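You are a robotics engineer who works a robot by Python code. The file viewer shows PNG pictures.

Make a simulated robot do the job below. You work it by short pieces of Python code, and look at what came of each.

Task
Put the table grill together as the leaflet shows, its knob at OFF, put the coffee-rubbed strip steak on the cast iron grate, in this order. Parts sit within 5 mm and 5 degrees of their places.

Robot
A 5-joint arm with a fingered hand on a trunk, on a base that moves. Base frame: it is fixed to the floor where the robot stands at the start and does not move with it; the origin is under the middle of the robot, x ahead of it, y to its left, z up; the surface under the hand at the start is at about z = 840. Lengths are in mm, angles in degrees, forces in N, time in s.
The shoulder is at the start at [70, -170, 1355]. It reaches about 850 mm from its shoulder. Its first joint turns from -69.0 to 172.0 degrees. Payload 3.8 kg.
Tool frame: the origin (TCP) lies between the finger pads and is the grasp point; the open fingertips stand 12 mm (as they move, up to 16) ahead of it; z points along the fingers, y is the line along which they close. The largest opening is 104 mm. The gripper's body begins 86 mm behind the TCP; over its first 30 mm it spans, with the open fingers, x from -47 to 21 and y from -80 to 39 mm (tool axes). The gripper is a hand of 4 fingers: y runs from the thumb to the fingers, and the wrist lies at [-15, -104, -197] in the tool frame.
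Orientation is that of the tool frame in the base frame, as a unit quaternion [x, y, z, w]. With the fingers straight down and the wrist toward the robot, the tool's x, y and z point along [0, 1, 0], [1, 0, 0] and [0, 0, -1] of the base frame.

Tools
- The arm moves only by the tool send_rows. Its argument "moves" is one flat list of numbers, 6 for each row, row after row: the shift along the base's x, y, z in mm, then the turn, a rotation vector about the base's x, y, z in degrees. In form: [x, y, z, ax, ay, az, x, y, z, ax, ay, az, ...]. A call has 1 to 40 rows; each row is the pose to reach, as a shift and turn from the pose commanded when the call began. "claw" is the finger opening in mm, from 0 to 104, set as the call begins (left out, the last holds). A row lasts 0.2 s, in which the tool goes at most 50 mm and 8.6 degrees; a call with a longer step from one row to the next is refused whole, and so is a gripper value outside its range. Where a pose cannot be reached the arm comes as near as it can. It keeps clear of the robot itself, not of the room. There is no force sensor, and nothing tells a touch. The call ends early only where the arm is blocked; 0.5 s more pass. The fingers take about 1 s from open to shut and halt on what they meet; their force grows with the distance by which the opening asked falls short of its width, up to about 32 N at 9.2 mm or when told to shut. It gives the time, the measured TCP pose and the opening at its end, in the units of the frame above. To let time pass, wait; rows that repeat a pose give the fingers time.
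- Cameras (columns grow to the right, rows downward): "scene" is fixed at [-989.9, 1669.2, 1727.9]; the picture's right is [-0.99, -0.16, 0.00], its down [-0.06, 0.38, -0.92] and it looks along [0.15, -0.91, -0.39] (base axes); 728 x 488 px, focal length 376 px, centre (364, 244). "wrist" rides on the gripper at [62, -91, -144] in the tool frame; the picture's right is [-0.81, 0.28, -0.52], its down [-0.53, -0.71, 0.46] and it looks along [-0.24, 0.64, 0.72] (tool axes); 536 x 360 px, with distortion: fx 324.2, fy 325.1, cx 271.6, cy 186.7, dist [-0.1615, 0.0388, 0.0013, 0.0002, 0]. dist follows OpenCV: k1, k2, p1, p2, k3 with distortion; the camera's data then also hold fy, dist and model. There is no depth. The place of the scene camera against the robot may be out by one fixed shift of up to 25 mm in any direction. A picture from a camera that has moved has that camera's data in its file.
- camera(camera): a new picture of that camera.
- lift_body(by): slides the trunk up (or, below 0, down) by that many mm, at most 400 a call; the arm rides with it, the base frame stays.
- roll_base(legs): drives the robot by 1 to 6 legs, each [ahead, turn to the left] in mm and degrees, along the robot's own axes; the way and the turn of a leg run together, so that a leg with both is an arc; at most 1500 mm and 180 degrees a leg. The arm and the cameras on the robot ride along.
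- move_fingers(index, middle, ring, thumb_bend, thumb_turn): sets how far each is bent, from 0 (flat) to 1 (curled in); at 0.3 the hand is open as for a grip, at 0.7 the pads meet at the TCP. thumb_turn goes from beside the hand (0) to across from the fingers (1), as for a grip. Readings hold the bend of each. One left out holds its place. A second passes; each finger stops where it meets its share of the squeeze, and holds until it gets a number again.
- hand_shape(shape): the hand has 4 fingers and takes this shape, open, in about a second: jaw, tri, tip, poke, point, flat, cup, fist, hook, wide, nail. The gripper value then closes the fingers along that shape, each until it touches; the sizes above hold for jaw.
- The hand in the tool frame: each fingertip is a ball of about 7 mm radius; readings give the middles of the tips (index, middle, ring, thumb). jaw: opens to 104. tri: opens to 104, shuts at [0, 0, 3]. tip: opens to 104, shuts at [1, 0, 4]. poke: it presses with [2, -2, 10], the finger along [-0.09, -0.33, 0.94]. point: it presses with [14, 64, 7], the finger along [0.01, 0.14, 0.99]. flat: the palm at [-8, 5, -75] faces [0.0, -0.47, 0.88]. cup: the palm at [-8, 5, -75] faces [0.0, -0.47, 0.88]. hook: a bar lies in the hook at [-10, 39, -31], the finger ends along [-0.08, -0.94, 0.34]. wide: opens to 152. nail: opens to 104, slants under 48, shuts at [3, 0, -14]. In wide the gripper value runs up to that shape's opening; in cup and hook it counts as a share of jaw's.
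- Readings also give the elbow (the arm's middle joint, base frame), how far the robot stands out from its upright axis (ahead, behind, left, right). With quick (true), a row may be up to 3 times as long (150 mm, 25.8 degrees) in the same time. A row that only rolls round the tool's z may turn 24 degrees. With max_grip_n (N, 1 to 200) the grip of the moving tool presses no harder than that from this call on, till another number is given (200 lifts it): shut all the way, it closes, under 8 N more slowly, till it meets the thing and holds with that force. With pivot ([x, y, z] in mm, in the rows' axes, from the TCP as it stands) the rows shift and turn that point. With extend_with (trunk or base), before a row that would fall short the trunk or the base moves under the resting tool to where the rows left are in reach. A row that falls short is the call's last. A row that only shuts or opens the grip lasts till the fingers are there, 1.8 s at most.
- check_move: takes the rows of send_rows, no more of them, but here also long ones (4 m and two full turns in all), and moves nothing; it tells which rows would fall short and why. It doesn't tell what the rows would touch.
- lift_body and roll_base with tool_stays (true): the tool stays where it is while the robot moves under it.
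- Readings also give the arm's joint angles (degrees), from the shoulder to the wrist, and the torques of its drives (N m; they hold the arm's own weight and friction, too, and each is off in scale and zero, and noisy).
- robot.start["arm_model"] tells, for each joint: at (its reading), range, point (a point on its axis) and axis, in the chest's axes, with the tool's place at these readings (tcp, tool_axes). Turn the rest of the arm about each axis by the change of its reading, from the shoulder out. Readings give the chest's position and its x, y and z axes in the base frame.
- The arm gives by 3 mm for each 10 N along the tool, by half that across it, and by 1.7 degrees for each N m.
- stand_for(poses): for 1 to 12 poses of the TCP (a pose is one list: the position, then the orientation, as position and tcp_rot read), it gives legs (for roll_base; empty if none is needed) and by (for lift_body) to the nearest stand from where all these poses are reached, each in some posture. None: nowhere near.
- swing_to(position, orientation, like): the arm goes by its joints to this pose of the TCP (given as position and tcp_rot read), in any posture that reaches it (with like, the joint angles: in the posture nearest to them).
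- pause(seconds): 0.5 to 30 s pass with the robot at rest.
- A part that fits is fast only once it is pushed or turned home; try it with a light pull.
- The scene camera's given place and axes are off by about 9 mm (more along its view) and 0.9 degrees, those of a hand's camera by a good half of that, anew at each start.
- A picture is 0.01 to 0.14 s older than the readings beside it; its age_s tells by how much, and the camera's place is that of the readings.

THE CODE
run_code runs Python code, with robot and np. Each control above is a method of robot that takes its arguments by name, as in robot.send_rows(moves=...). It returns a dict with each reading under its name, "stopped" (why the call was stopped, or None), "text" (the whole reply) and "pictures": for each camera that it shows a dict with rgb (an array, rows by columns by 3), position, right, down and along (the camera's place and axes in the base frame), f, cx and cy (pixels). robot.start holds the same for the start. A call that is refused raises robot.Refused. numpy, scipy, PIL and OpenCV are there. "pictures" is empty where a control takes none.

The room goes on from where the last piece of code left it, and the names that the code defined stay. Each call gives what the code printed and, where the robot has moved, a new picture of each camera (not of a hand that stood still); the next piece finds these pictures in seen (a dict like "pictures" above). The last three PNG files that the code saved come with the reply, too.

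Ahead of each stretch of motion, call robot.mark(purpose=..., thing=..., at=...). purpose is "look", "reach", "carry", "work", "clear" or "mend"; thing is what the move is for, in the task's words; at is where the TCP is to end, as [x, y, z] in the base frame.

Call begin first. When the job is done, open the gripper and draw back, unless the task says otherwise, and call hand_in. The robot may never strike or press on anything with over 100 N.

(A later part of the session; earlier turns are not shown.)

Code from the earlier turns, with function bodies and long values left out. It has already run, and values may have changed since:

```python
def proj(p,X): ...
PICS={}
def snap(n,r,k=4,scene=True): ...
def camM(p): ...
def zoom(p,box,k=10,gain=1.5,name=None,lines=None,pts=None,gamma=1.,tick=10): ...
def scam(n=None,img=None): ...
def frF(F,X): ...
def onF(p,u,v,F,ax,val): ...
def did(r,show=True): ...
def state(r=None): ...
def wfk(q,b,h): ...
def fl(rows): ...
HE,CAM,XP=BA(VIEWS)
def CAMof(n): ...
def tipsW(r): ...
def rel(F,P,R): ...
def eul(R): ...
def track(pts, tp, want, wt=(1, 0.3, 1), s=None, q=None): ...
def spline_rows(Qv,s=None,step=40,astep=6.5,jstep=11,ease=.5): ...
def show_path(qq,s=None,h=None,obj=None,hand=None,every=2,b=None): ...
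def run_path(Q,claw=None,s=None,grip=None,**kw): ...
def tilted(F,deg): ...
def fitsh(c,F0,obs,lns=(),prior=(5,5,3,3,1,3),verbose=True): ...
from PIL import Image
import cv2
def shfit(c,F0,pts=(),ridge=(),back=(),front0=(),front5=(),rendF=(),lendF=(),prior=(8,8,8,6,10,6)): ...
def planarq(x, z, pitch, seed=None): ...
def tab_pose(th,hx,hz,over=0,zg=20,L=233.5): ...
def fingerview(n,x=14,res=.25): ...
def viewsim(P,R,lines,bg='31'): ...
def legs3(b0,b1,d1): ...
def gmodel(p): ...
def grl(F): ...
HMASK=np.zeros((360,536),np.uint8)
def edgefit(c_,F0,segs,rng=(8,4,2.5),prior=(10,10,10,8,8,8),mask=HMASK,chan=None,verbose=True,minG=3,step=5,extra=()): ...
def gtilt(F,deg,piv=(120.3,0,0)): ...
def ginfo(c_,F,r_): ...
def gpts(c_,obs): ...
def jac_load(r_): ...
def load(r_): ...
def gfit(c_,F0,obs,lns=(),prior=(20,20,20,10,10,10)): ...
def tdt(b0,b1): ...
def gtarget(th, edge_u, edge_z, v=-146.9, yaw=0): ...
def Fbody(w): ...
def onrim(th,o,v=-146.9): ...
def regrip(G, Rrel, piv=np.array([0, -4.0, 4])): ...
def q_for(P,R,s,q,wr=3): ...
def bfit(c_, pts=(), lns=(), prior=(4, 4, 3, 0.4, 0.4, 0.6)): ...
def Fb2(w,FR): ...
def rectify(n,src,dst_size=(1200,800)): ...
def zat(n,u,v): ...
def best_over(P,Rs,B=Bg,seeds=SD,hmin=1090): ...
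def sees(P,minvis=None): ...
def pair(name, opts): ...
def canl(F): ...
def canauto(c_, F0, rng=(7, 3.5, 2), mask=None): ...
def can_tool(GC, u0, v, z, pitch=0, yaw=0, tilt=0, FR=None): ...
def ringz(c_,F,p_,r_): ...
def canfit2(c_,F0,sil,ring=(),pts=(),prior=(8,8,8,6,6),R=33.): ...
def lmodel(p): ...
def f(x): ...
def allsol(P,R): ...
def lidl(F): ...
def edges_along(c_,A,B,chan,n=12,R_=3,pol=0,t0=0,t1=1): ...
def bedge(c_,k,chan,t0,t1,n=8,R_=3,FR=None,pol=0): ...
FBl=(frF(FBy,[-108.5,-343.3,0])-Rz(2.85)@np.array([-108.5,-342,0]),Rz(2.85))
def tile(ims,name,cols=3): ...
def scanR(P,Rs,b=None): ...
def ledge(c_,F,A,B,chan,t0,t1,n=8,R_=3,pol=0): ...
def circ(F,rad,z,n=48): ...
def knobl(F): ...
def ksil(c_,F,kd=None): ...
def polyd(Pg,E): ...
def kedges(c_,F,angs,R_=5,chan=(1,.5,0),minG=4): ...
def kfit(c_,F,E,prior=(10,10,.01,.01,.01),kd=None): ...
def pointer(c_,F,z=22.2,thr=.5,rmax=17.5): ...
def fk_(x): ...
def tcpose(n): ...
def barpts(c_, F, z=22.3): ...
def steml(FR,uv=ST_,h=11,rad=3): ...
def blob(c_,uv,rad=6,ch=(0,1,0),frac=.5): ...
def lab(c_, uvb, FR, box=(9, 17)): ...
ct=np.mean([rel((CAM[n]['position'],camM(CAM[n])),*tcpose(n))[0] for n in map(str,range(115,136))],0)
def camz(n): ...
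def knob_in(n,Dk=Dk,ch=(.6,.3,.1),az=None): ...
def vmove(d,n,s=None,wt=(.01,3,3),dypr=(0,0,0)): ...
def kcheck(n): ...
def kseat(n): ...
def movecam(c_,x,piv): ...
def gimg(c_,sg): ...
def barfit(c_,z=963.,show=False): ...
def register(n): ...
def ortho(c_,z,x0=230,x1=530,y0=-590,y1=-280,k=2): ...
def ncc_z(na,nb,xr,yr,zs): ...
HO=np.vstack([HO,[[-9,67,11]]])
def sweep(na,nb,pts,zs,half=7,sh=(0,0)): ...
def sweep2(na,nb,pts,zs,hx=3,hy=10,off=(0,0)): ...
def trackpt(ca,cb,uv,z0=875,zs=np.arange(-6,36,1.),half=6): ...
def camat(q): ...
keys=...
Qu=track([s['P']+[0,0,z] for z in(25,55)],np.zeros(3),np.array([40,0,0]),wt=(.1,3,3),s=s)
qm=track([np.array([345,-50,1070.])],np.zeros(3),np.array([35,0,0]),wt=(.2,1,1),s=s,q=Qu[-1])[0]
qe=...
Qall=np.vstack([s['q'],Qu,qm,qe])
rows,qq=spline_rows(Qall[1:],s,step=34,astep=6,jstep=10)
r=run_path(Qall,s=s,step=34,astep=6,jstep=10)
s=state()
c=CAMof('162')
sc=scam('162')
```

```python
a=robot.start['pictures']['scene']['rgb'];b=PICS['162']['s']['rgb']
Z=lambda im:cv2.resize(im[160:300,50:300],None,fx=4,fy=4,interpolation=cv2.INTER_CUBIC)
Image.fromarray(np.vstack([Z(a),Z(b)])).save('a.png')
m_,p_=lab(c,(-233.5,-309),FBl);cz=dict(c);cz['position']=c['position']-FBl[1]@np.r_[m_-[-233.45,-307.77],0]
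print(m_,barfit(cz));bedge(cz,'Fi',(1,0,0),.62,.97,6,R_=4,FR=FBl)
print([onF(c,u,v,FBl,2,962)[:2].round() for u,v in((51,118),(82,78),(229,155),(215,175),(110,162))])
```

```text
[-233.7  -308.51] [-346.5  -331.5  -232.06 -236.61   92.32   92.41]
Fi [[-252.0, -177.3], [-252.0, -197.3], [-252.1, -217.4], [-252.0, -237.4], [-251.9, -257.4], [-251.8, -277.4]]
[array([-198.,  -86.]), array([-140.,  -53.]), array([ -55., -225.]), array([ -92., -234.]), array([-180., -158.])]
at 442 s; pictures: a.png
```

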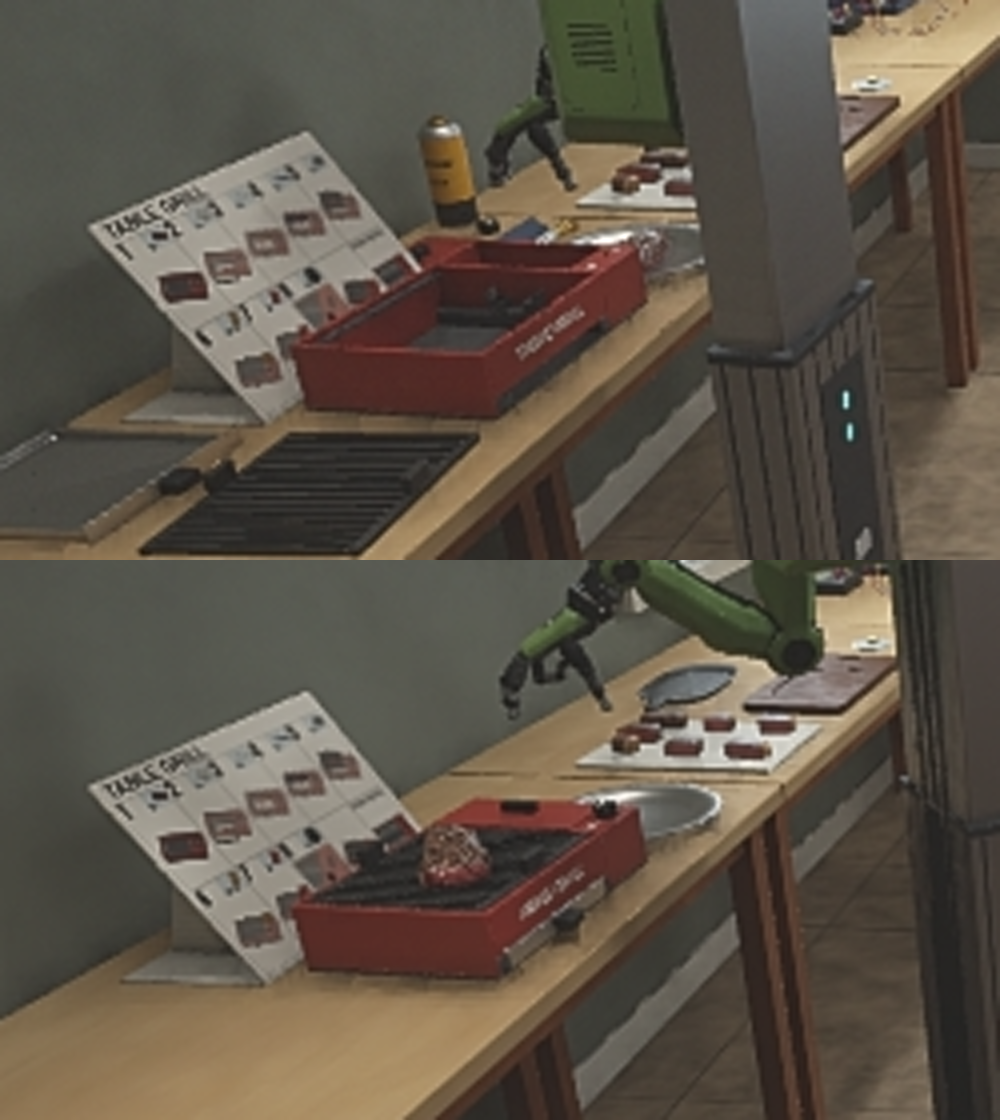

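Request:
hand_in()

```text
Handed in.
```

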